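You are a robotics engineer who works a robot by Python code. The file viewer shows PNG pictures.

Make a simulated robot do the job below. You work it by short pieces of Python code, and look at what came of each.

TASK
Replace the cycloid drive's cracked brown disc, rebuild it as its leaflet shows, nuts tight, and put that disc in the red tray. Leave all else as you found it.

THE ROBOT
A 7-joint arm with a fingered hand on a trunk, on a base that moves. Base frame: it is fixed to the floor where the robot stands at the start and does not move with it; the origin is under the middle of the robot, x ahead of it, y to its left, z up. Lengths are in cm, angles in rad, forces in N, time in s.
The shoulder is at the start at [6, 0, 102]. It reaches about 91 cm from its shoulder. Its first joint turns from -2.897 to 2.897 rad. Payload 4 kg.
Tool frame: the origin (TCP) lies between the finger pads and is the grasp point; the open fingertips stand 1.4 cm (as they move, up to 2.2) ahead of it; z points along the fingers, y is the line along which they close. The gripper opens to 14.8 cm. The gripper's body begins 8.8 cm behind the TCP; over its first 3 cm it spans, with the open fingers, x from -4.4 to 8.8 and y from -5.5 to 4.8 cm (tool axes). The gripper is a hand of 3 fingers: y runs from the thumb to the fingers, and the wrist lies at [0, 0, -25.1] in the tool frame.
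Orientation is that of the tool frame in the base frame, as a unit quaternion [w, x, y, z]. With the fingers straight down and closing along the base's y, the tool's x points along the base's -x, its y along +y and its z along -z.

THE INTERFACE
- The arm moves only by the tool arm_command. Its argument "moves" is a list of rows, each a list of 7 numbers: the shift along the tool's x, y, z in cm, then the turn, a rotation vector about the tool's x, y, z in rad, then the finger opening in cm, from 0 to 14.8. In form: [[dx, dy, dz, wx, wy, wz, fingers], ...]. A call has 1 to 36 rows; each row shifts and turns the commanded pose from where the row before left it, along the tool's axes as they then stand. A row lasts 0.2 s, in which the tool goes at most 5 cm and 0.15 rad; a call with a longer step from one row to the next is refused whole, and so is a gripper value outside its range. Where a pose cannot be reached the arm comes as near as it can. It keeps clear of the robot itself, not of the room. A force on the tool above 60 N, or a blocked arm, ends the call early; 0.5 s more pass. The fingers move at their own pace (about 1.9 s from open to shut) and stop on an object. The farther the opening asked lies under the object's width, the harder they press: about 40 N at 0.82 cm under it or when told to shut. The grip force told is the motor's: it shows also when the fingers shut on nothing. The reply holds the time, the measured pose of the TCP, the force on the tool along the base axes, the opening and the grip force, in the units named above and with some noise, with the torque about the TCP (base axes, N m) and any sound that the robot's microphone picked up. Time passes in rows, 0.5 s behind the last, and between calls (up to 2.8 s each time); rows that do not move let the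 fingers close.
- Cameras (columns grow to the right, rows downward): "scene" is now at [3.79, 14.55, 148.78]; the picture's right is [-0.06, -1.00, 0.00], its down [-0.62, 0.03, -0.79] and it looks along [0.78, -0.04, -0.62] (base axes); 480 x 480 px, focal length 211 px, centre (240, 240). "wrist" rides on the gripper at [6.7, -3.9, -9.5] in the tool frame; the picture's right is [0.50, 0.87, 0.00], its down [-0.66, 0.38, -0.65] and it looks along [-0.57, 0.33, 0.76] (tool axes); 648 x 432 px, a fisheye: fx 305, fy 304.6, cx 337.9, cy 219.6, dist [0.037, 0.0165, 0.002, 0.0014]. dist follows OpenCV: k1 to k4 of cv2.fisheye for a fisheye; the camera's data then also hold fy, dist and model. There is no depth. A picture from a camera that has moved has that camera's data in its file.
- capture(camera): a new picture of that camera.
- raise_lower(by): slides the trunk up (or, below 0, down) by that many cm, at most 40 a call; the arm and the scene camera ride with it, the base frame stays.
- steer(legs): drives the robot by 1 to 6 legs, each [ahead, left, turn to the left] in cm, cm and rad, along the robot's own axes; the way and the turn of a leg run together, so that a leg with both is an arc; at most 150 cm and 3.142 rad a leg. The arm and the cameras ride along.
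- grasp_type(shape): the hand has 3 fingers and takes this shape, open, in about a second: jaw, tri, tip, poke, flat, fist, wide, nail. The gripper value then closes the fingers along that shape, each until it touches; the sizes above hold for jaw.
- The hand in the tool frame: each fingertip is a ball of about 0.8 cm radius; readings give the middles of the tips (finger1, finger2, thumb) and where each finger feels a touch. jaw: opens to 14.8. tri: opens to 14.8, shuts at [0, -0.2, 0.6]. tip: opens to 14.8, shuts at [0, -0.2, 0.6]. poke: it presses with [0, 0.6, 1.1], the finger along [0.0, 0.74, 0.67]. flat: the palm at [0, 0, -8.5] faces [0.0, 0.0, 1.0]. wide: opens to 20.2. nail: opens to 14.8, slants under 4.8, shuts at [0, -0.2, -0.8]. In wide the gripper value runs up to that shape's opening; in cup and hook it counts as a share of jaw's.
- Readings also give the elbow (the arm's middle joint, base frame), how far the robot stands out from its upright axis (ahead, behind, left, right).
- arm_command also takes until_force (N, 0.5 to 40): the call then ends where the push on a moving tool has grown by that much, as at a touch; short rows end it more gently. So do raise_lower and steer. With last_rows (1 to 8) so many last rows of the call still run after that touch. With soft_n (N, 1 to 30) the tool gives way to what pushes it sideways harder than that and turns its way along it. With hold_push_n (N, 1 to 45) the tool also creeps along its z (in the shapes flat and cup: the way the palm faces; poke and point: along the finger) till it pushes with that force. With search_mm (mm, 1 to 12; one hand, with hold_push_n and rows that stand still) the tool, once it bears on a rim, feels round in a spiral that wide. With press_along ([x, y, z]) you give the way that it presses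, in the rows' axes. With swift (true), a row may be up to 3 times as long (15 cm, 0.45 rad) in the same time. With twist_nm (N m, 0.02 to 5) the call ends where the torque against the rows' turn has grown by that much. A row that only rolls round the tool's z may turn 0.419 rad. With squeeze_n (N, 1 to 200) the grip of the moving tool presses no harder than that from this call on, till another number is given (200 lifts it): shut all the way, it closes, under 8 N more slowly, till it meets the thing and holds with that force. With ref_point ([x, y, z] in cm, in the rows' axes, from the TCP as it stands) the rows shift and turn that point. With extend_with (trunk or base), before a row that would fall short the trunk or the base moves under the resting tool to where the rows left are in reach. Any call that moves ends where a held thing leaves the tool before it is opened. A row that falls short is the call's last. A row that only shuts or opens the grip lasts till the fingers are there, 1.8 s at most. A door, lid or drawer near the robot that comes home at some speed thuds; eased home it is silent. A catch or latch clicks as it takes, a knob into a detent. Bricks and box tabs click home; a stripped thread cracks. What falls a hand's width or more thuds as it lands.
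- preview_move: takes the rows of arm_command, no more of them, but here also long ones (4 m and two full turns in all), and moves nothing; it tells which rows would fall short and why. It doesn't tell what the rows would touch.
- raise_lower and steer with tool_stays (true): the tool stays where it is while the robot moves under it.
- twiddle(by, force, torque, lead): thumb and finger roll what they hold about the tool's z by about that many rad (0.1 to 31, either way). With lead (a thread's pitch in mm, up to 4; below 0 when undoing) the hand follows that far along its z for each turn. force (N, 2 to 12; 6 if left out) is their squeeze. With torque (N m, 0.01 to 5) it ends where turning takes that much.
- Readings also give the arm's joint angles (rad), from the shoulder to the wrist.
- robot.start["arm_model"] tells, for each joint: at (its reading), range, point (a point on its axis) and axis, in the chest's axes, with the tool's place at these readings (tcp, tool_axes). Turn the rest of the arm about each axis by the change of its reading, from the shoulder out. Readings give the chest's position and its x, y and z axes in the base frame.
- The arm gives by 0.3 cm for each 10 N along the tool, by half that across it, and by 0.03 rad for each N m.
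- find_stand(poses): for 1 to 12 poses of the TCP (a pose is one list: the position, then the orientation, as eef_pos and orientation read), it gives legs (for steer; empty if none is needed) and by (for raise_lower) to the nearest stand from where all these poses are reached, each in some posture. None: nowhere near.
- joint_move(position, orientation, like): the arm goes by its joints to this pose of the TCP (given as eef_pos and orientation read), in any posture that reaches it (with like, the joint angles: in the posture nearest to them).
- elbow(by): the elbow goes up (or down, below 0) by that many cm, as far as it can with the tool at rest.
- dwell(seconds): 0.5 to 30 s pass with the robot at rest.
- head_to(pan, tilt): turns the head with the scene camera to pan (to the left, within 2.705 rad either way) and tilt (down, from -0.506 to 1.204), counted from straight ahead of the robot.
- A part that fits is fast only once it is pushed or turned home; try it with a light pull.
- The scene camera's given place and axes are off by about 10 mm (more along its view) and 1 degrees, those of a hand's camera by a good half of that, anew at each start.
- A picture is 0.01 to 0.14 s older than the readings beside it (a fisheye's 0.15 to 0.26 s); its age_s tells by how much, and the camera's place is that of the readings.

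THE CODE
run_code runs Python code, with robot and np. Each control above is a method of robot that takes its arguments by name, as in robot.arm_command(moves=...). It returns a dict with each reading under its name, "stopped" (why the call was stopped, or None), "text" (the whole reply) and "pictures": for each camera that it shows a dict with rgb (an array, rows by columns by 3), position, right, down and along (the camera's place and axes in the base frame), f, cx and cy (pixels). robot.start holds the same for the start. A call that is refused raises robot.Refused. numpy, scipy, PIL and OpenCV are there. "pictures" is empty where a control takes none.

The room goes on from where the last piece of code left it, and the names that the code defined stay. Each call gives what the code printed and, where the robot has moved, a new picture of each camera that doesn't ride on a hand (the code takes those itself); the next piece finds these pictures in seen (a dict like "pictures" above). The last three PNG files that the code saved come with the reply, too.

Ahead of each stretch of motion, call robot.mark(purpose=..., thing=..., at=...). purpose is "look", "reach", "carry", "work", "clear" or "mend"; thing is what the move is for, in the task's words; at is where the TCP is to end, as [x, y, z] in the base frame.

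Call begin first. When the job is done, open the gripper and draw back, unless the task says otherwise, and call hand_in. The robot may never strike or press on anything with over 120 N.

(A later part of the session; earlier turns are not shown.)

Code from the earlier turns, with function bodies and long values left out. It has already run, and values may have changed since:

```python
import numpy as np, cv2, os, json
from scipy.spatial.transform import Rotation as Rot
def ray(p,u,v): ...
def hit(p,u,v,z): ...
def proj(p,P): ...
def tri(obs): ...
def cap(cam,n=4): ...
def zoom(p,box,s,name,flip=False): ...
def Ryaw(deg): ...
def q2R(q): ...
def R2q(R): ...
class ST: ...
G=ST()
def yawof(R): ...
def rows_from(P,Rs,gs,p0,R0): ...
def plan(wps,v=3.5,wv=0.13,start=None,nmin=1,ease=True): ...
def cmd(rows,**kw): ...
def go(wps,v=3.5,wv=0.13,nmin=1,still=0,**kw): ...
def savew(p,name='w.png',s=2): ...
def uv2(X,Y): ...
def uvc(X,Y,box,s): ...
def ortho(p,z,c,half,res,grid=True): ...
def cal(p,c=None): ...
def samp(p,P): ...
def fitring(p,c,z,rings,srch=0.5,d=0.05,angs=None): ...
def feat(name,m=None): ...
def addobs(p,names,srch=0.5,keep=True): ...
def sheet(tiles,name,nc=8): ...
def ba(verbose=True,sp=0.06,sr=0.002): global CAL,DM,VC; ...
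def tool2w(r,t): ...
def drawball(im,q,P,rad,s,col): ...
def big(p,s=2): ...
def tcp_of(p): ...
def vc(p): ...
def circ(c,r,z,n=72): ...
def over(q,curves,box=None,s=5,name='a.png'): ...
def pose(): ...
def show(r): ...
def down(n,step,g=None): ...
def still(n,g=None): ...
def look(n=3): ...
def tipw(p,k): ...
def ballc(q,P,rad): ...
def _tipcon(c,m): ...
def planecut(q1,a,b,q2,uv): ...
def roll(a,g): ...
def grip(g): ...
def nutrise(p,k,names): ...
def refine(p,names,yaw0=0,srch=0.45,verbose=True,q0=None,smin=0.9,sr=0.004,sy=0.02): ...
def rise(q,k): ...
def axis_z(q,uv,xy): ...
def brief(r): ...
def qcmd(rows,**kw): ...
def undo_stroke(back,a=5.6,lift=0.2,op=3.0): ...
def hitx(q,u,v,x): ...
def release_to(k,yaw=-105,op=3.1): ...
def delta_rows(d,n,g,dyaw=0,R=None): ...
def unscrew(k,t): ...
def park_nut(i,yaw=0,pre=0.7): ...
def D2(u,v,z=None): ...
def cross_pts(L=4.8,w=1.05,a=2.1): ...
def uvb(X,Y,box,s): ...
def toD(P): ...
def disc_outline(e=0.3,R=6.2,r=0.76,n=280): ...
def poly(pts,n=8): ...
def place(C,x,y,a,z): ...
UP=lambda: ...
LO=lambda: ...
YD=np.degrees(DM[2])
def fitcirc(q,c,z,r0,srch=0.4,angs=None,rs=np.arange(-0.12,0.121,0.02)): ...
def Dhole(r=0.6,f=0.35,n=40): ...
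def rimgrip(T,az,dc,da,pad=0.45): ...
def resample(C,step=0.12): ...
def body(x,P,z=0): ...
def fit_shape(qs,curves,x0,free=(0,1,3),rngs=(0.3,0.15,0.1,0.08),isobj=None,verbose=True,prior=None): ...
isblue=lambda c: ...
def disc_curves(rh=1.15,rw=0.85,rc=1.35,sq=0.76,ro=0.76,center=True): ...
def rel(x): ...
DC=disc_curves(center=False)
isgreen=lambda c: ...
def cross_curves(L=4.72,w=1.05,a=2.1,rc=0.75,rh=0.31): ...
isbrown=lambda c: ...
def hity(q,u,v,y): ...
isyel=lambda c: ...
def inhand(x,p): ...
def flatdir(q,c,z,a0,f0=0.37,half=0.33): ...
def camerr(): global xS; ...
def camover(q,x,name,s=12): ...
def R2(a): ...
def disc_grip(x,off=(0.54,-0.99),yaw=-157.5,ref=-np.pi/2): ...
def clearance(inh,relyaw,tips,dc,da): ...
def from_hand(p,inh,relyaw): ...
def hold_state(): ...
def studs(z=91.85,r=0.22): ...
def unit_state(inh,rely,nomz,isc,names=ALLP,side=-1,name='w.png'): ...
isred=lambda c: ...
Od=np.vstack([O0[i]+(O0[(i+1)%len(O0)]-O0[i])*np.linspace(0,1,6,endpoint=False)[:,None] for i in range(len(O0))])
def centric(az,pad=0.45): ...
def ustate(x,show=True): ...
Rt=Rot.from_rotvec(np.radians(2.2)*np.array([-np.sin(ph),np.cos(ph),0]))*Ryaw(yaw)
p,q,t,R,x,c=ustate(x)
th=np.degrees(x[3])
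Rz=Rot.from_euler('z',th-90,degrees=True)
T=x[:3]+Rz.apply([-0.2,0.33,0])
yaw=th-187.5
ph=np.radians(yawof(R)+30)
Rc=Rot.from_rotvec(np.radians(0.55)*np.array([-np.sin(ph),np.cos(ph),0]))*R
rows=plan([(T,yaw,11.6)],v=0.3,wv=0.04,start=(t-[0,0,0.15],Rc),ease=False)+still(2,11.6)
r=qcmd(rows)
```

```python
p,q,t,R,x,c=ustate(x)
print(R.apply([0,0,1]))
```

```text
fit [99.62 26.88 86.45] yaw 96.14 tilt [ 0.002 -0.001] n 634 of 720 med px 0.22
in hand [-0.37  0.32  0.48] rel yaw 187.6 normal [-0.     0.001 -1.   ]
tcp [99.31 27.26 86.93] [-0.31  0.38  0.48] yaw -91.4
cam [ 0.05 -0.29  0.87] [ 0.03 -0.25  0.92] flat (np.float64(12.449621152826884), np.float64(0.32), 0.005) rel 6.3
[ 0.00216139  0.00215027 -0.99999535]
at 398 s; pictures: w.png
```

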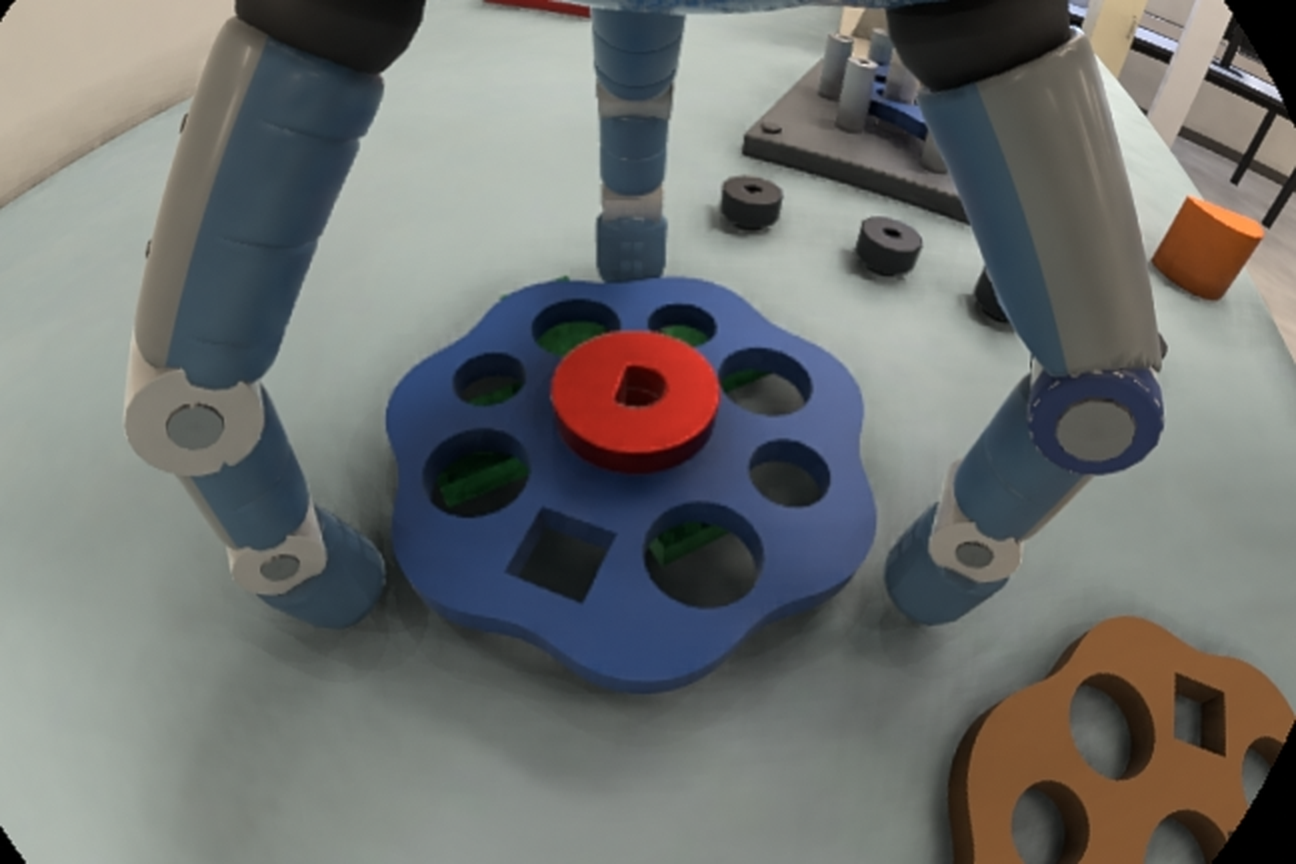

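```python
def radii(r): return [round(float(np.hypot(f[0],f[1])),2) for f in r['fingertips']],r.get('touch')
r=qcmd(grip(0)+still(2,0),squeeze_n=7.5);print(radii(r))
p,q,t,R,x,c=ustate(x)
inh=R.inv().apply(x[:3]-t);rely=np.degrees(x[3])-yawof(R)
for da in (88,89,90,91,92): print(da,clearance(inh,rely,r['fingertips'],(0,0.3),da))
```

```text
t 399.5 tcp [99.36, 27.29, 86.94] yaw -91.4 F [0.01, -0.05, 0.28] T [-0.01, 0.04, 0.02] w 10.34 gf 7.6 j7 0.597  []
([5.81, 6.14, 5.66], [[4.8, 2.67, 0.59], [-4.97, 2.9, 0.59], [0.01, -5.4, 0.53]])
fit [99.76 26.87 86.46] yaw 95.87 tilt [ 0.004 -0.001] n 614 of 720 med px 0.20
in hand [-0.41  0.41  0.48] rel yaw 187.2 normal [-0.002  0.001 -1.   ]
tcp [99.36 27.29 86.94] [-0.4   0.42  0.48] yaw -91.4
cam [-0.01 -0.24  0.87] [-0.03 -0.2   0.92] flat (np.float64(12.08148087240769), np.float64(0.314), 0.006) rel 6.2
88 (array([-0.34,  0.77]), np.float64(-99.2), [-0.32, 0.49, 0.02])
89 (array([-0.35,  0.76]), np.float64(-98.2), [-0.21, 0.6, -0.09])
90 (array([-0.36,  0.76]), np.float64(-97.2), [-0.11, 0.64, -0.19])
91 (array([-0.36,  0.75]), np.float64(-96.2), [-0.01, 0.54, -0.3])
92 (array([-0.37,  0.74]), np.float64(-95.2), [0.1, 0.43, -0.41])
at 400 s; pictures: scene, w.png
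```

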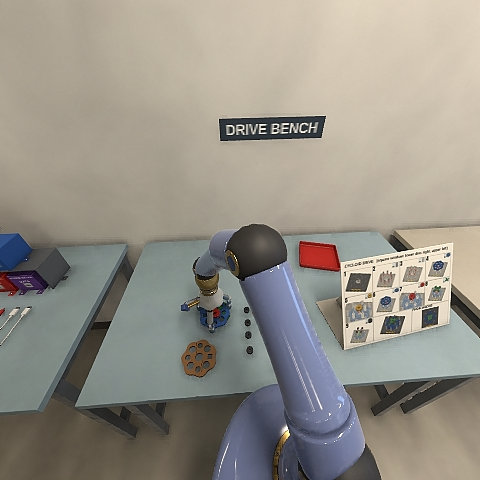

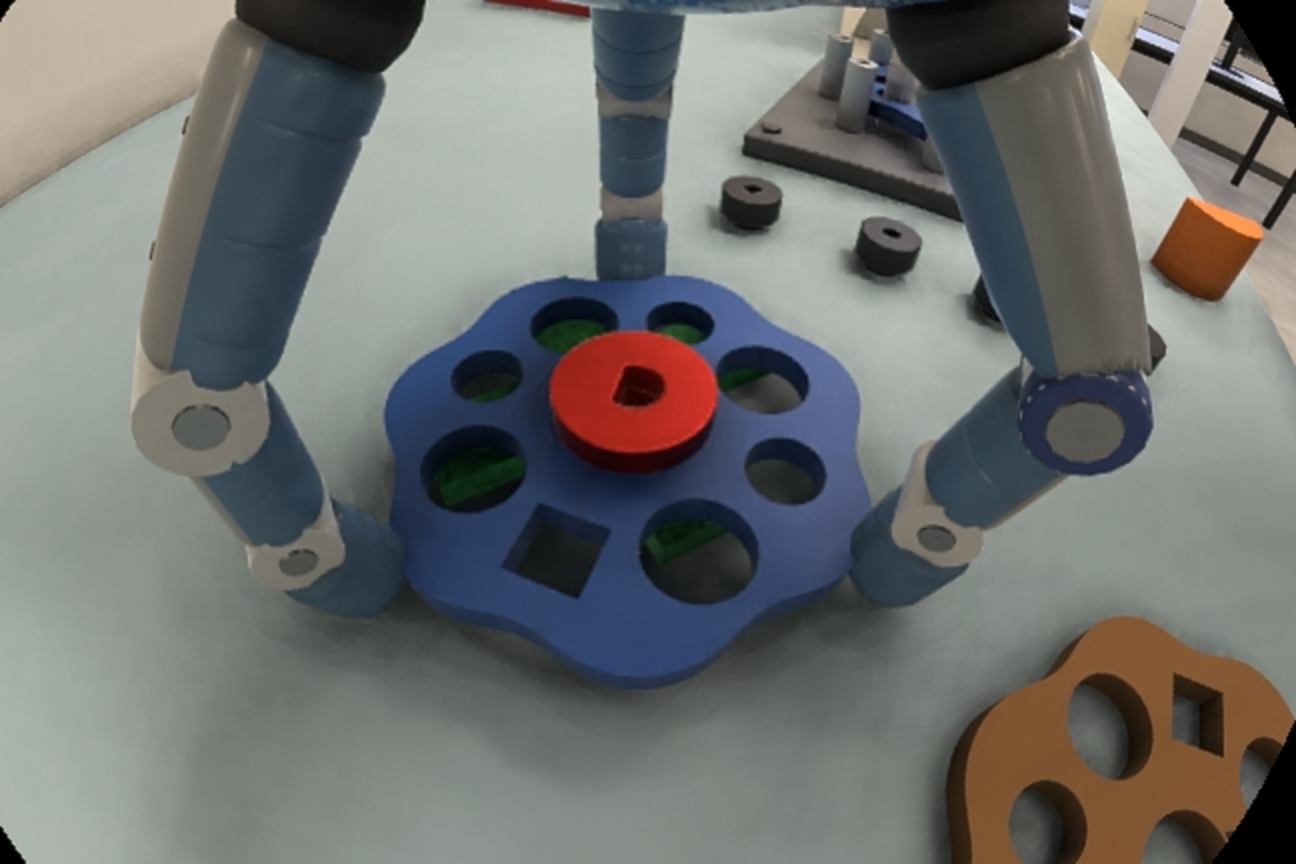

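```python
robot.mark(purpose="mend",thing="upper disc: bring the red cam's flat in line",at=[99.7,26.2,86.93])
Rn=Rot.from_euler('z',6,degrees=True)*R
dc=np.array([100.15,25.8,x[2]-0.03]);T=dc-Rn.apply(inh)
rows=plan([(T,Rn,0)],v=0.35,wv=0.04,start=(t,R),ease=False)+still(2,0)
r=qcmd(rows,squeeze_n=10);print(radii(r))
x[:3]=dc;x[3]+=np.radians(6)
p,q,t,R,x,c=ustate(x)
```

```text
t 400.9 tcp [99.63, 25.85, 86.84] yaw -85.6 F [-0.51, -0.34, 1.33] T [0.02, -0.01, -0.01] w 9.51 gf 9.5 j7 0.494  []
([5.38, 5.75, 5.84], [[4.45, 2.71, 0.62], [-4.82, 2.87, 0.55], [0.08, -5.57, 0.57]])
fit [99.76 25.38 86.47] yaw 102.11 tilt [ 0.002 -0.002] n 611 of 720 med px 0.22
in hand [-0.48  0.1   0.36] rel yaw 187.7 normal [-0.001  0.002 -1.   ]
tcp [99.63 25.85 86.84] [-0.14  0.47  0.36] yaw -85.6
cam [ 0.04 -0.17  0.87] [ 0.03 -0.15  0.9 ] flat (np.float64(18.51435097060204), np.float64(0.321), 0.007) rel 6.4
at 401 s; pictures: scene, w.png
```

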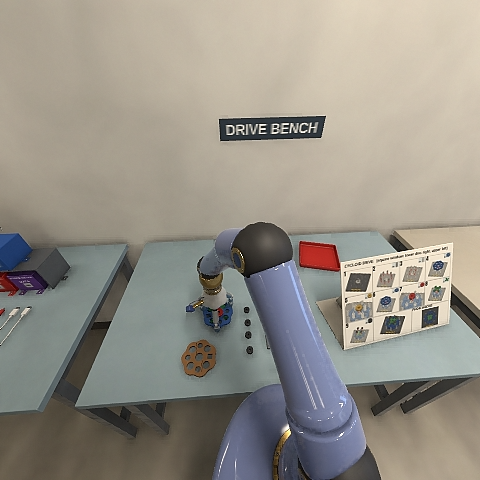

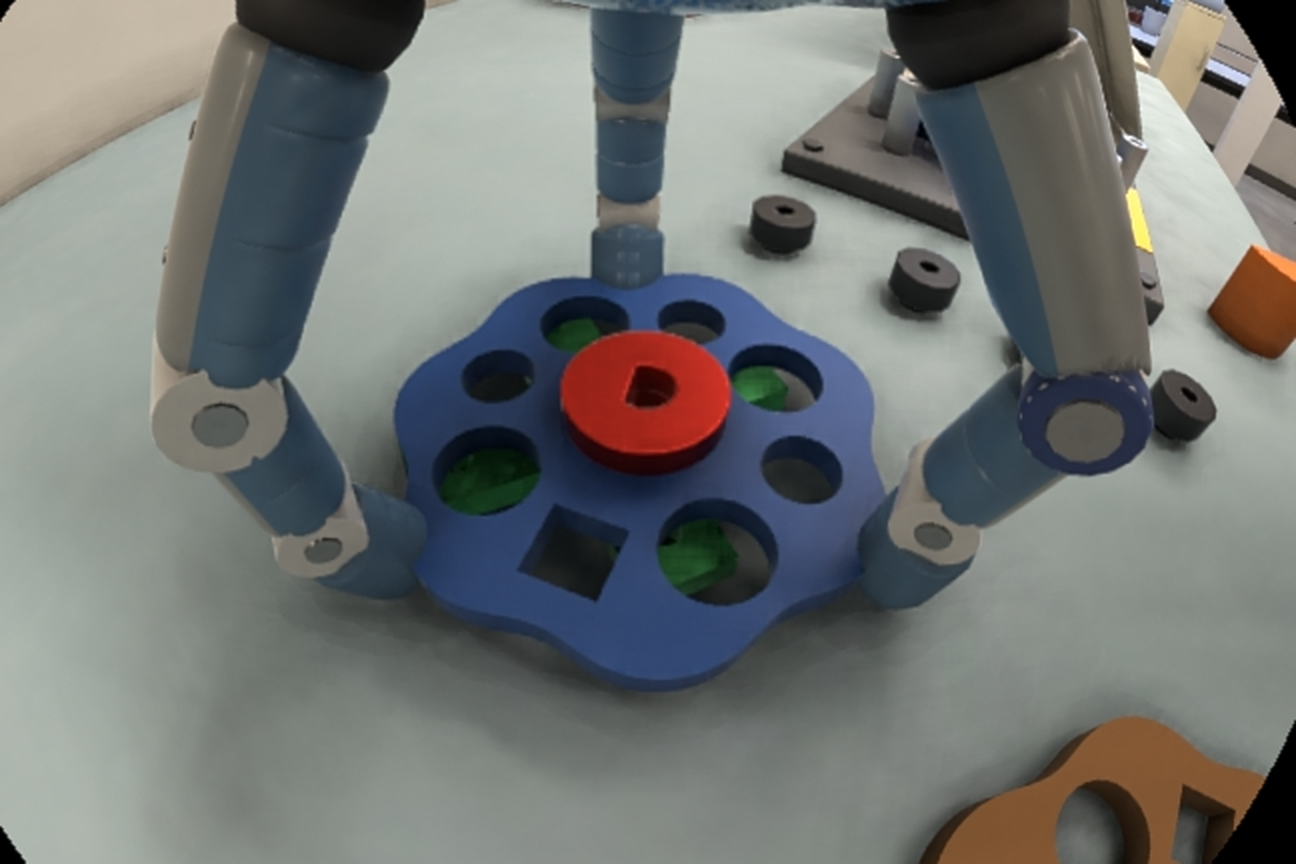

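```python
print('hole',fitcirc(q,c[:2],c[2],0.6,0.1,angs=np.arange(100,300,8)))
robot.mark(purpose="mend",thing="upper disc: bring the red cam's flat in line",at=[100.25,26.05,86.84])
r=qcmd(delta_rows([0.62,0.22,0],2,0,R=R)+still(2,0));print(radii(r))
x[:2]+=[0.6,0.2]
p,q,t,R,x,c=ustate(x)
inh=R.inv().apply(x[:3]-t);rely=np.degrees(x[3])-yawof(R)
for da in (88,89,90,91,92): print(da,clearance(inh,rely,r['fingertips'],(0,0.3),da))
```

```text
hole (array([99.77126318, 25.1862526 , 87.34271509]), np.float64(0.58), np.float64(0.9544620513916016))
t 401.9 tcp [100.37, 26.27, 86.94] yaw -85.6 F [-0.7, -0.58, 2.27] T [0.01, 0.07, 0.02] w 9.53 gf 9.8 j7 0.49  []
([5.38, 5.9, 5.84], [[4.37, 2.68, 0.58], [-4.75, 2.89, 0.47], [-0.05, -5.61, 0.69]])
fit [100.51  25.75  86.5 ] yaw 102.06 tilt [0.004 0.   ] n 601 of 720 med px 0.20
in hand [-0.53  0.1   0.44] rel yaw 187.7 normal [-0.002  0.002 -1.   ]
tcp [100.37  26.27  86.94] [-0.14  0.52  0.44] yaw -85.6
cam [ 0.01 -0.25  0.87] [-0.01 -0.22  0.91] flat (np.float64(16.69631099759565), np.float64(0.321), 0.007) rel 4.6
88 (array([-0.  ,  0.84]), np.float64(-99.7), [-0.79, 0.46, 0.19])
89 (array([-0.01,  0.84]), np.float64(-98.7), [-0.69, 0.36, 0.09])
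90 (array([-0.02,  0.84]), np.float64(-97.7), [-0.58, 0.25, -0.02])
91 (array([-0.03,  0.84]), np.float64(-96.7), [-0.48, 0.15, -0.13])
92 (array([-0.04,  0.84]), np.float64(-95.7), [-0.37, 0.04, -0.23])
at 402 s; pictures: scene, w.png
```

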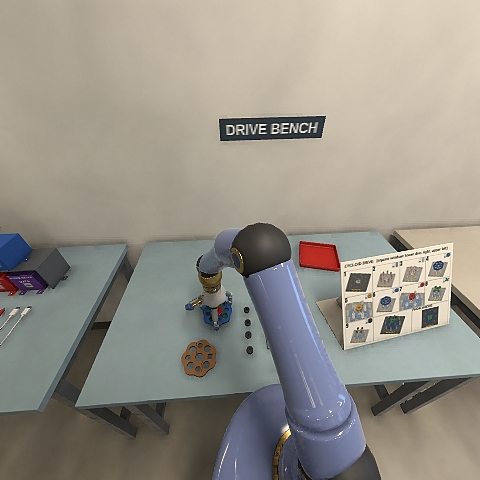

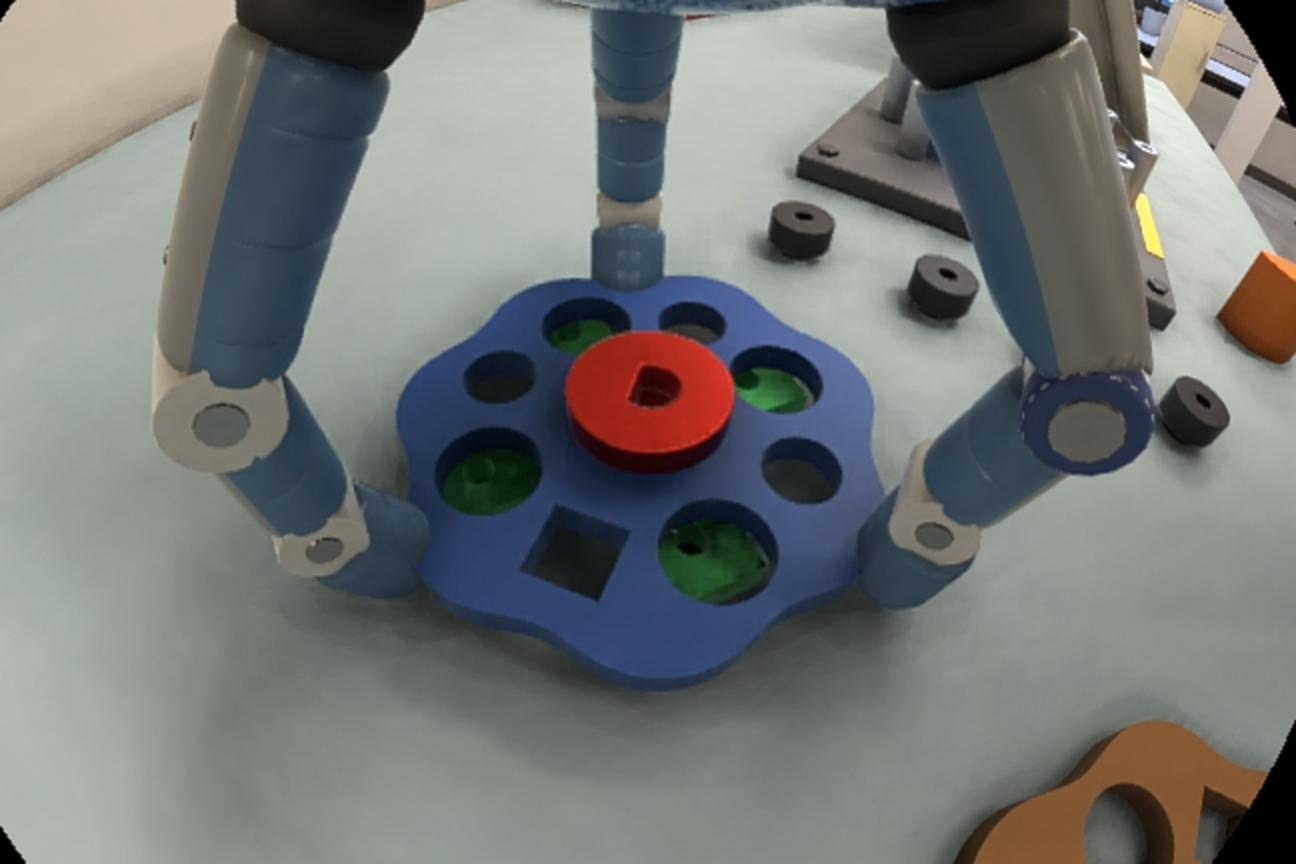

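```python
a=-np.radians(8)
d=R.inv().apply([0.15,0.1,0])
r=qcmd([[d[0],d[1],0,0,0,a/2,0]]*2+still(1,0),ref_point=[float(inh[0]),float(inh[1]),0]);print(radii(r))
x[:2]+=[0.3,0.2];x[3]+=np.radians(8)
p,q,t,R,x,c=ustate(x)
```

```text
t 402.7 tcp [100.46, 26.44, 86.72] yaw -77.6 F [-1.5, -1.1, 5.9] T [-0.11, -0.05, -0.08] w 9.52 gf 9.6 j7 0.38  []
([5.3, 5.9, 5.84], [[4.44, 2.73, 0.6], [-4.77, 2.8, 0.51], [0.05, -5.64, 0.56]])
fit [100.63  25.91  86.39] yaw 110.24 tilt [ 0.001 -0.001] n 626 of 720 med px 0.20
in hand [-0.54  0.07  0.34] rel yaw 187.9 normal [-0.002  0.002 -1.   ]
tcp [100.45  26.42  86.73] [-0.18  0.51  0.34] yaw -77.7
cam [ 0.11 -0.23  0.87] [ 0.1  -0.21  0.9 ] flat (np.float64(19.67959590100777), np.float64(0.314), 0.004) rel -0.6
at 403 s; pictures: scene, w.png
```

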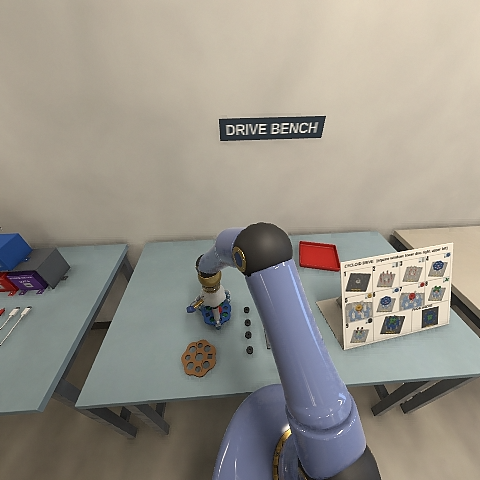

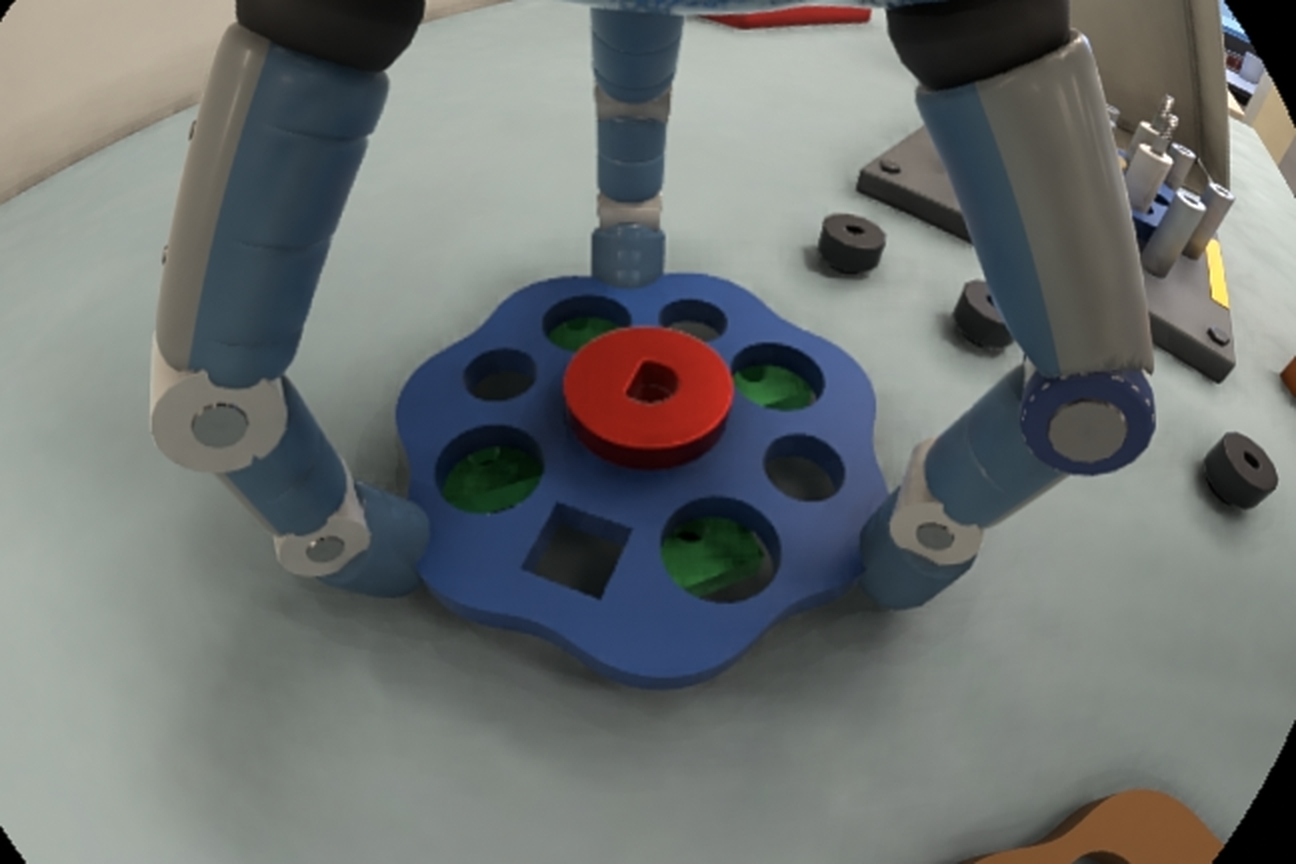

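```python
th=np.degrees(x[3]);Rz=Rot.from_euler('z',th-90,degrees=True)
T=x[:3]+Rz.apply([-0.47,1.02,0]);T[2]=x[2]+0.36;yaw=th-187.0
robot.mark(purpose="mend",thing="upper disc: off-centre hold that fits between the rollers",at=T.tolist())
G.grip=13.1
rows=grip(13.1)+plan([(T,yaw,13.1)],v=0.35,wv=0.04,start=(t-[0,0,0.1],R),ease=False)+still(2,13.1)
r=qcmd(rows);print(radii(r))
p,q,t,R,x,c=ustate(x)
print(Rot.from_euler('z',90-np.degrees(x[3]),degrees=True).apply(t-x[:3]))
```

```text
t 405.3 tcp [99.83, 26.56, 86.92] yaw -76.4 F [0.43, 0.14, 0.07] T [0.01, -0.03, -0.02] w 12.89 gf 0.2 j7 0.368  []
([7.16, 7.41, 7.48], None)
fit [100.64  25.78  86.41] yaw 114.40 tilt [ 0.002 -0.   ] n 657 of 720 med px 0.21
in hand [-0.95  0.6   0.51] rel yaw 190.8 normal [-0.001 -0.004 -1.   ]
tcp [99.83 26.56 86.92] [-0.81  0.78  0.51] yaw -76.4
cam [ 0.1  -0.25  0.87] [ 0.06 -0.2   0.95] flat (np.float64(20.530791277729005), np.float64(0.313), 0.006) rel -3.9
[-0.41437603  1.0429291   0.51038306]
at 405 s; pictures: scene, w.png
```

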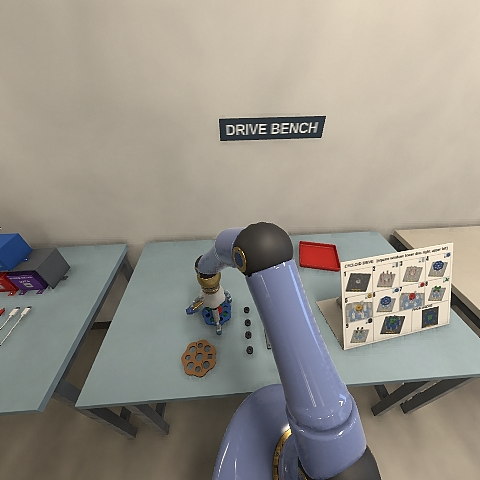

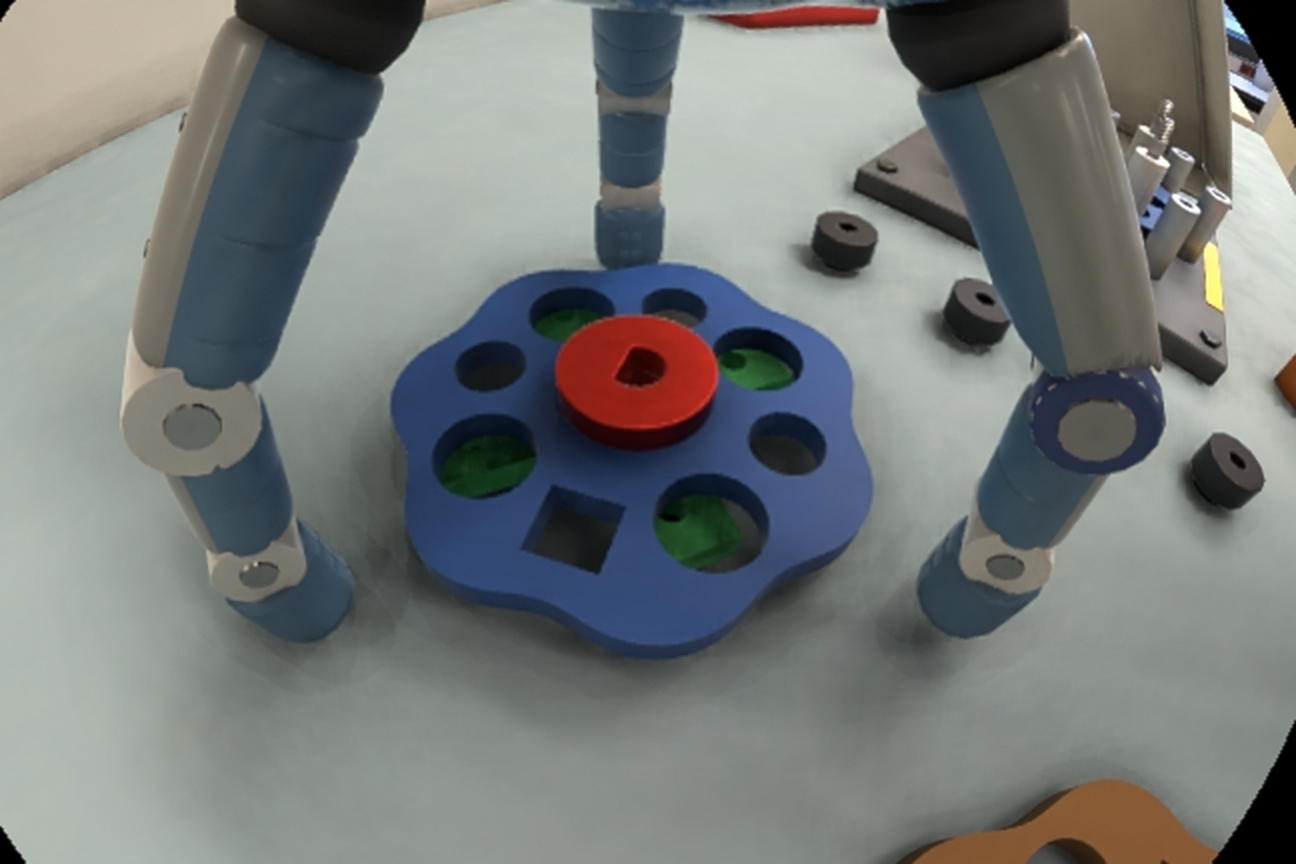

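```python
th=np.degrees(x[3]);Rz=Rot.from_euler('z',th-90,degrees=True)
T=x[:3]+Rz.apply([-0.47,1.08,0]);T[2]=x[2]+0.28;yaw=th-187.3
rows=plan([(T,yaw,13.1)],v=0.35,wv=0.04,start=(t,R),ease=False)+still(1,13.1)+grip(0)+still(3,0)
r=qcmd(rows,squeeze_n=7.5);print(radii(r))
p,q,t,R,x,c=ustate(x)
print(Rot.from_euler('z',90-np.degrees(x[3]),degrees=True).apply(t-x[:3]))
inh=R.inv().apply(x[:3]-t);rely=np.degrees(x[3])-yawof(R)
for da in (88,89,90,91,92): print(da,clearance(inh,rely,r['fingertips'],(0,0.3),da))
```

```text
t 408.1 tcp [99.87, 26.64, 86.73] yaw -73.2 F [0.12, -0.2, 0.63] T [0.02, -0.01, -0.05] w 9.31 gf 7.8 j7 0.326  []
([5.32, 5.23, 6.21], [[4.32, 2.7, 0.53], [-4.36, 2.54, 0.57], [0.04, -5.9, 0.37]])
fit [100.27  25.85  86.76] yaw 116.79 tilt [ 0.104 -0.023] n 51 of 720 med px 0.45
in hand [-0.87  0.15 -0.03] rel yaw 190.0 normal [-0.092 -0.055 -0.994]
tcp [99.87 26.64 86.73] [-0.4   0.79 -0.03] yaw -73.2
cam [ 0.08 -0.36  0.87] [-0.03 -0.18  1.12] flat (np.float64(35.30704285157788), np.float64(0.52), 0.075) rel 8.5
[ 0.00352351  0.88653337 -0.03039349]
88 (array([0.03, 1.19]), np.float64(-102.0), [-0.87, 0.44, 0.73])
89 (array([0.02, 1.19]), np.float64(-101.0), [-0.76, 0.34, 0.62])
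90 (array([0.  , 1.19]), np.float64(-100.0), [-0.66, 0.24, 0.51])
91 (array([-0.01,  1.19]), np.float64(-99.0), [-0.56, 0.13, 0.4])
92 (array([-0.03,  1.19]), np.float64(-98.0), [-0.45, 0.02, 0.29])
at 408 s; pictures: scene, w.png
```

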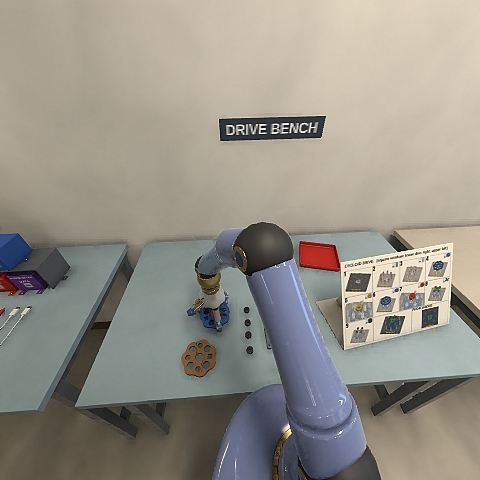

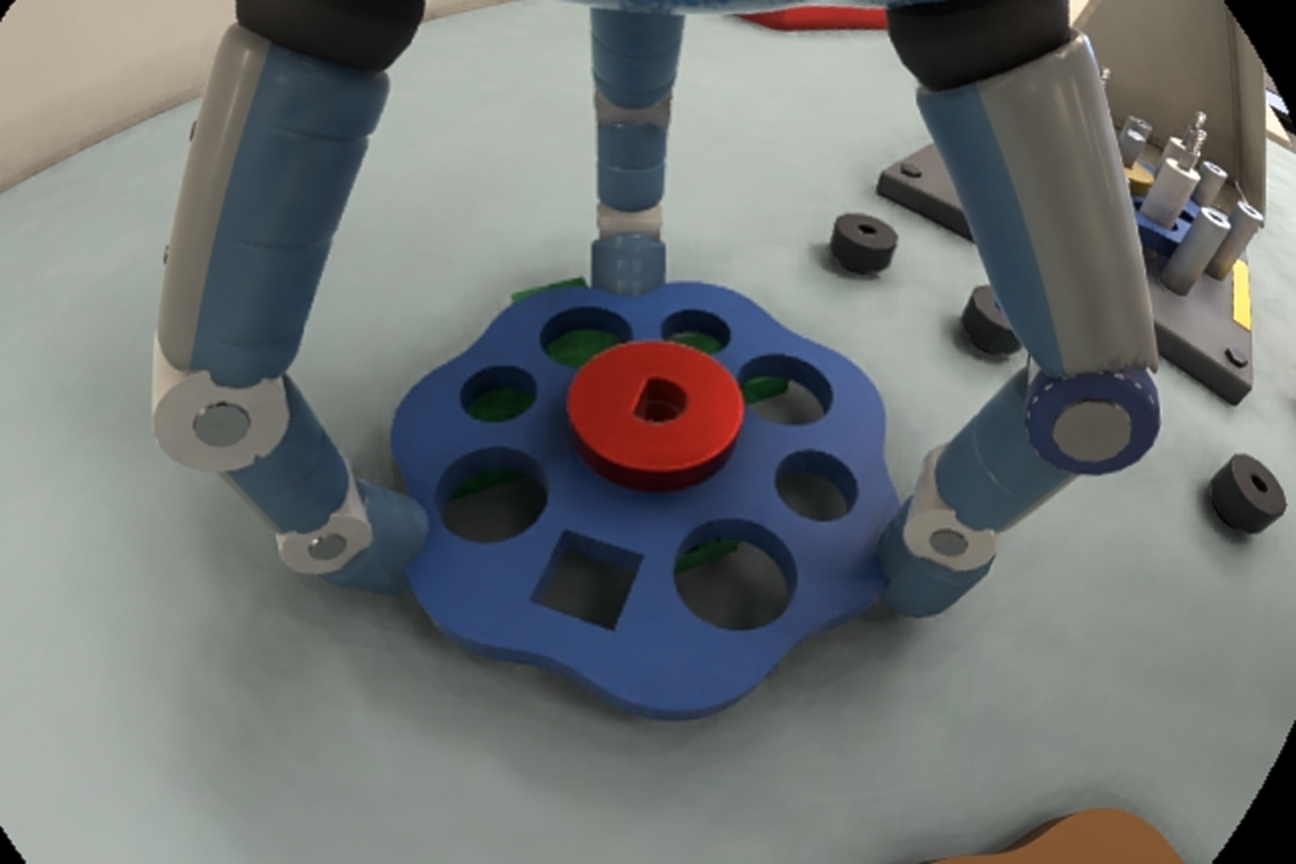

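```python
best=None
for ix,iy in ((0,-0.5),(-0.2,-0.4),(0.1,-0.3),(0.2,-0.6),(-0.1,-0.7)):
  for ry in (188,191,194):
    x0=from_hand(p,[ix,iy,0.28],ry)
    xx=fit_shape(q,DC,x0,free=(0,1,3),isobj=isblue,rngs=(0.4,0.3,0.15),verbose=False)
    if best is None: best=[]
    best.append(xx)
best=np.array(best);print(np.round(best[:,[0,1,3]],2))
x=np.median(best,0)
p,q,t,R,x,c=ustate(x)
inh=R.inv().apply(x[:3]-t);rely=np.degrees(x[3])-yawof(R)
for da in (88,90,92): print(da,clearance(inh,rely,r['fingertips'],(0,0.3),da))
def ondisc(inh,rely,rr):
    Rr=Ryaw(90-rely);T0=-Rr.apply([inh[0],inh[1],0])[:2];out=[]
    for tp,tc in zip(rr['fingertips'],rr['touch']):
        P=T0+Rr.apply([tp[0],tp[1],0])[:2];Q=T0+Rr.apply([tc[0],tc[1],0])[:2]
        az=np.degrees(np.arctan2(Q[1],Q[0]));O=Od-[0,0.3];aa=np.degrees(np.arctan2(O[:,1],O[:,0]));ro=np.linalg.norm(O[np.argmin(abs(aa-az))])
        out.append('az %.1f ph %.1f rim %.2f touch %.2f tip %.2f (az %.1f)'%(az,(az-90+25.71)%51.43-25.71,ro,np.linalg.norm(Q),np.linalg.norm(P),np.degrees(np.arctan2(P[1],P[0]))))
    print(' | '.join(out))
ondisc(inh,rely,r)
L={round(a['clock'],1):a for a in G.log}
for tt,ih,ry in ((271.4,(-0.95,0.62),187.3),(387.1,(-0.5,0.4),182.2),(389.2,(-0.43,0.34),181.7),(399.5,(-0.41,0.41),187.2),(400.9,(-0.48,0.1),187.7),(402.7,(-0.54,0.07),187.9)):
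    print(tt,L[tt]['gripper_force']);ondisc(ih,ry,L[tt])
```

```text
[[99.59 26.47  2.03]
 [99.59 26.47  2.03]
 [99.59 26.47  2.03]
 [99.59 26.47  2.03]
 [99.59 26.47  2.03]
 [99.59 26.47  2.03]
 [99.59 26.47  2.03]
 [99.59 26.47  2.03]
 [99.59 26.47  2.03]
 [99.59 26.47  2.03]
 [99.59 26.47  2.03]
 [99.59 26.47  2.03]
 [99.59 26.47  2.03]
 [99.59 26.47  2.03]
 [99.59 26.47  2.03]]
fit [99.58 26.48 86.47] yaw 116.40 tilt [0.002 0.   ] n 616 of 720 med px 0.23
in hand [-0.07 -0.33  0.25] rel yaw 189.6 normal [-0.002 -0.004 -1.   ]
tcp [99.87 26.64 86.73] [0.3  0.16 0.25] yaw -73.2
cam [ 0.14 -0.24  0.87] [ 0.12 -0.22  0.91] flat (np.float64(26.52873174724623), np.float64(0.315), 0.009) rel 0.1
88 (array([0.34, 0.3 ]), np.float64(-101.6), [-1.67, 0.43, -0.15])
90 (array([0.34, 0.31]), np.float64(-99.6), [-1.46, 0.22, -0.36])
92 (array([0.33, 0.32]), np.float64(-97.6), [-1.25, 0.01, -0.58])
az 45.7 ph 7.2 rim 5.28 touch 5.33 tip 5.56 (az 45.1) | az -65.9 ph -1.6 rim 5.15 touch 5.16 tip 5.36 (az -63.9) | az 169.3 ph -23.6 rim 5.73 touch 5.57 tip 5.88 (az 170.3)
271.4 13.5
az 63.2 ph 24.6 rim 5.74 touch 5.66 tip 6.11 (az 62.5) | az -68.9 ph -4.6 rim 5.20 touch 5.13 tip 5.65 (az -68.0) | az 163.9 ph 22.5 rim 5.72 touch 5.70 tip 6.27 (az 164.8)
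387.1 14.2
az 65.2 ph -24.8 rim 5.74 touch 5.75 tip 5.96 (az 65.5) | az -63.8 ph 0.5 rim 5.14 touch 5.02 tip 5.17 (az -64.9) | az 172.9 ph -19.9 rim 5.69 touch 5.77 tip 6.07 (az 173.3)
389.2 13.9
az 63.4 ph 24.8 rim 5.74 touch 5.70 tip 5.96 (az 63.9) | az -64.2 ph 0.1 rim 5.14 touch 4.89 tip 5.30 (az -64.8) | az 173.8 ph -19.1 rim 5.68 touch 5.68 tip 5.91 (az 174.7)
399.5 7.6
az 59.3 ph 20.8 rim 5.70 touch 5.68 tip 5.99 (az 58.2) | az -68.6 ph -4.3 rim 5.19 touch 5.20 tip 5.58 (az -68.4) | az 168.7 ph -24.2 rim 5.74 touch 5.83 tip 6.09 (az 168.7)
400.9 9.5
az 54.4 ph 15.8 rim 5.60 touch 5.58 tip 5.75 (az 53.6) | az -65.2 ph -0.9 rim 5.14 touch 5.15 tip 5.29 (az -64.5) | az 166.7 ph 25.2 rim 5.74 touch 5.70 tip 5.96 (az 167.5)
402.7 9.6
az 54.0 ph 15.4 rim 5.59 touch 5.65 tip 5.72 (az 53.2) | az -65.1 ph -0.8 rim 5.14 touch 5.03 tip 5.40 (az -64.3) | az 166.2 ph 24.8 rim 5.74 touch 5.74 tip 5.94 (az 166.7)
at 408 s; pictures: w.png
```

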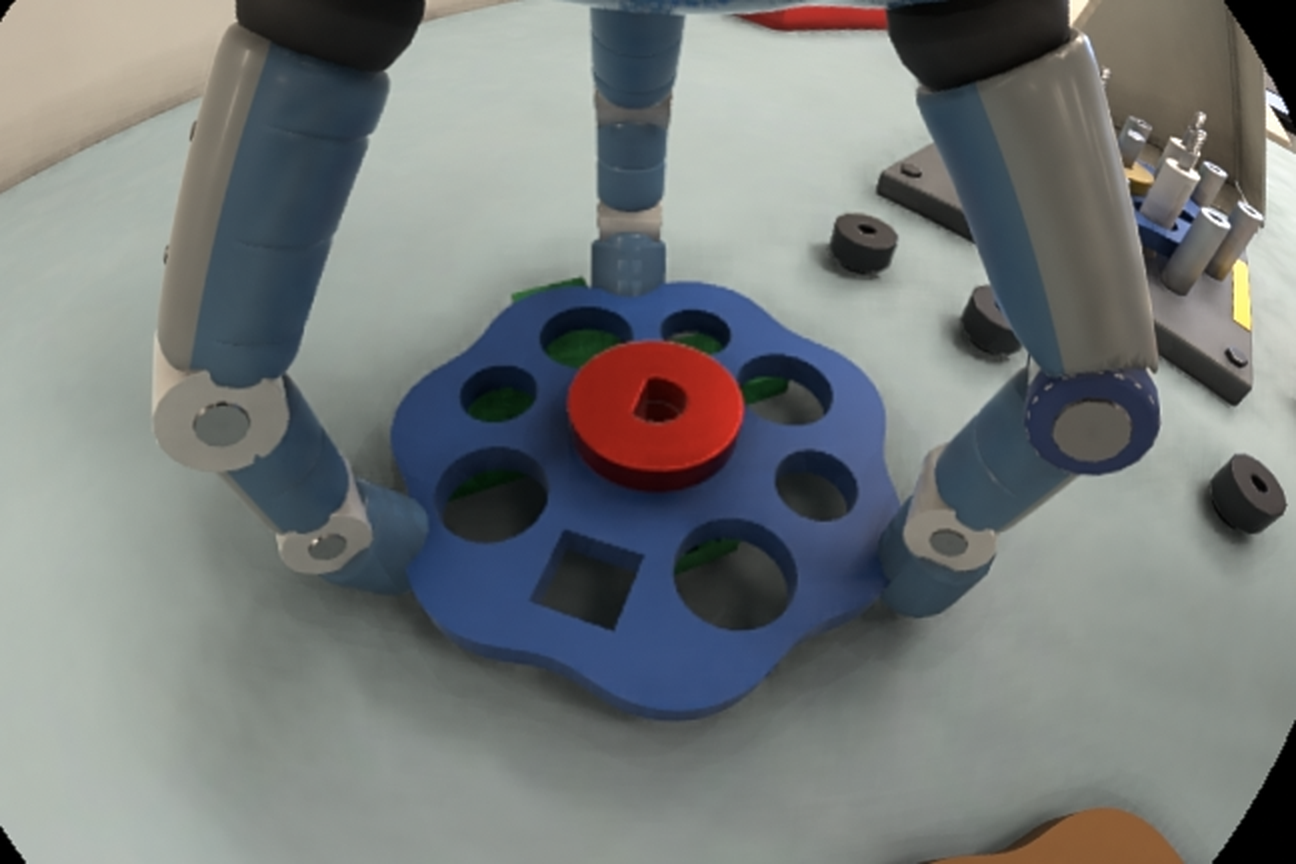

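```python
print([ (np.round(C.mean(0),2).tolist(), round(float(np.linalg.norm(C-C.mean(0),axis=1).mean()),2)) for C in DC])
yawD=90+YD-rely
T=D2(-0.1,0.4,93.4)-Ryaw(yawD).apply(inh)
robot.mark(purpose="carry",thing="upper disc with the red cam into the drive",at=[T[0],T[1],91.1])
rows=down(1,-0.3,0)+down(1,-0.7,0)
st=(t+[0,0,1.0],R)
rows+=plan([([t[0]-0.4,t[1]-1.5,91.0],yawof(R)-2,0),([97.5,14,94.6],-86,0),([T[0]+0.2,T[1]+1.2,94.5],yawD+1,0),(T,yawD,0)],v=2.4,wv=0.1,start=st)+still(2,0)
r=qcmd(rows);print(radii(r))
p,q,t,x,c=unit_state(inh,rely,None,isred,side=+1)
print('flat',flatdir(q,c,c[2],x[3]-np.pi/2))
```

```text
[([0.02, -0.0], 5.47), ([2.5, 2.47], 1.15), ([-2.45, 2.47], 1.15), ([-2.45, -2.47], 1.15), ([2.5, -2.47], 1.15), ([0.02, 3.6], 0.85), ([-3.58, 0.0], 0.85), ([0.02, -3.6], 0.85), ([3.55, 0.0], 0.9)]
t 411.9 tcp [95.17, 0.73, 93.64] yaw -98.8 F [0.28, 0.35, -0.78] T [-0.02, -0.01, 0.04] w 9.25 gf 7.5 j7 0.065  []
([5.2, 5.23, 6.21], [[4.36, 2.67, 0.6], [-4.16, 2.55, 0.54], [0.0, -6.05, 0.37]])
pinned on ['p2', 'p3'] rms 0.03 shift [-0.04 -0.05 -0.03] rot [-0.0004  0.      0.0062] tcp [95.13  0.69 93.6 ] yaw -98.5
disc ([-0.05, 0.41, 93.33], 90.98) tilt [0.001 0.001] in hand [ 0.02 -0.33  0.27] cam [-4.000e-02  1.600e-01  9.421e+01]
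flat (np.float64(1.7203836986765941), np.float64(0.325), 0.004)
at 412 s; pictures: scene, w.png
```

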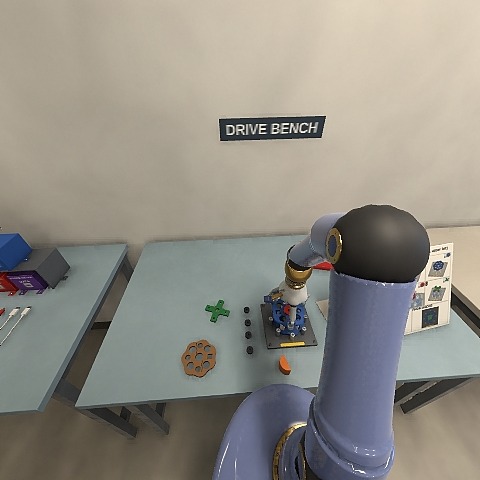

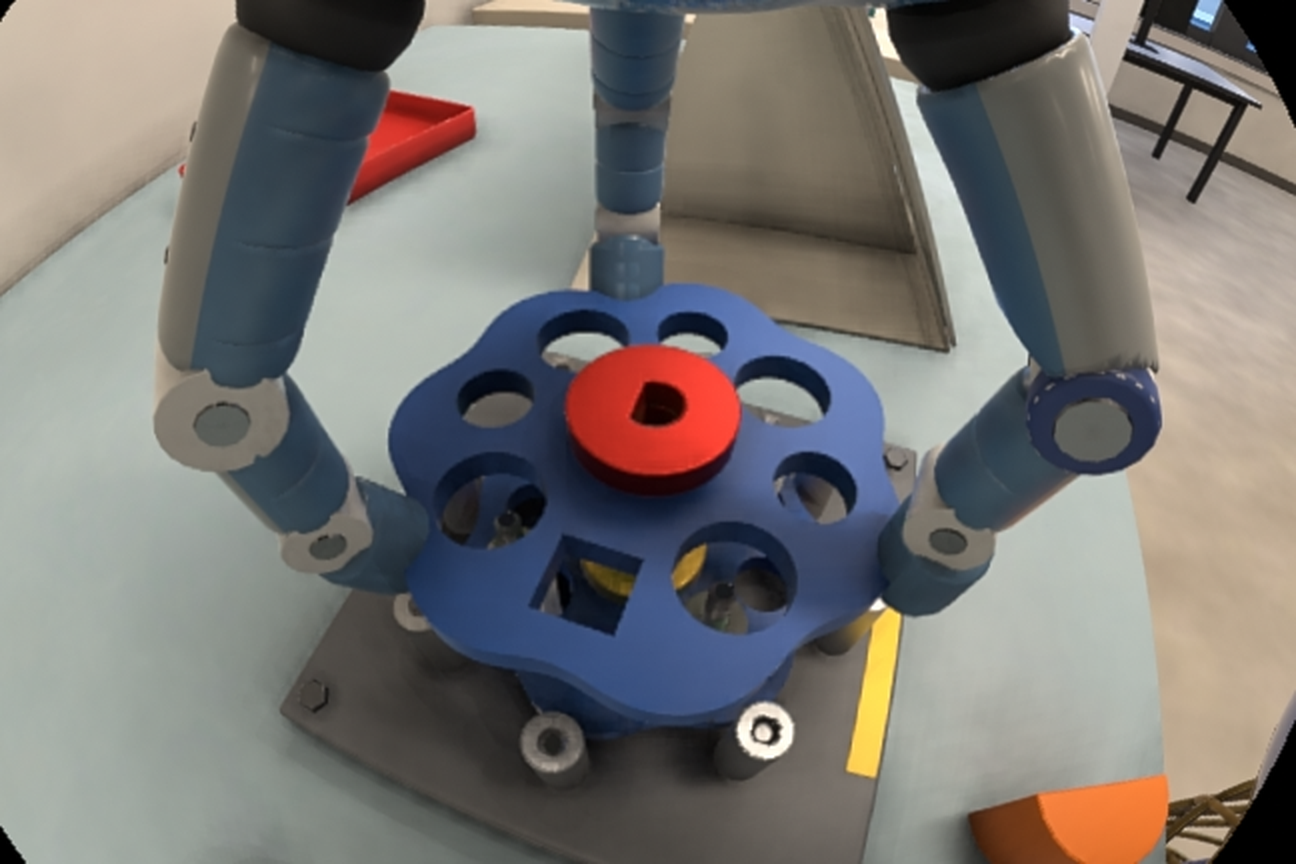

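```python
t0,R0=tcp_of(p)
d1=D2(-0.2,0.52,91.9)-x[:3];d2=D2(-0.31,0.73,91.1)-x[:3];dy=90+YD-np.degrees(x[3])
rows=plan([(t0+d1,yawof(R0)+dy*0.8,0),(t0+d2,yawof(R0)+dy,0)],v=0.6,start=(t0,R0))+still(1,0)
r=qcmd(rows,until_force=3)
inh=np.array([0.02,-0.33,0.27])
p,q,t,x,c=unit_state(inh,rely,None,isred,side=+1)
```

```text
t 413.5 tcp [94.96, 0.96, 91.28] yaw -99.7 F [0.2, -0.5, -0.8] T [0.0, -0.01, 0.03] w 9.25 gf 7.4 j7 0.093  []
numpy/_core/fromnumeric.py:3860: RuntimeWarning: Mean of empty slice.
  return _methods._mean(a, axis=axis, dtype=dtype,
numpy/_core/_methods.py:144: RuntimeWarning: invalid value encountered in scalar divide
  ret = ret.dtype.type(ret / rcount)
pinned on [] rms nan shift [0. 0. 0.] rot [0. 0. 0.] tcp [94.96  0.96 91.28] yaw -99.7
disc ([-0.22, 0.69, 91.01], 89.78) tilt [0.001 0.002] in hand [ 0.02 -0.33  0.26] cam [-0.21  0.44 91.89]
at 414 s; pictures: scene, w.png
```

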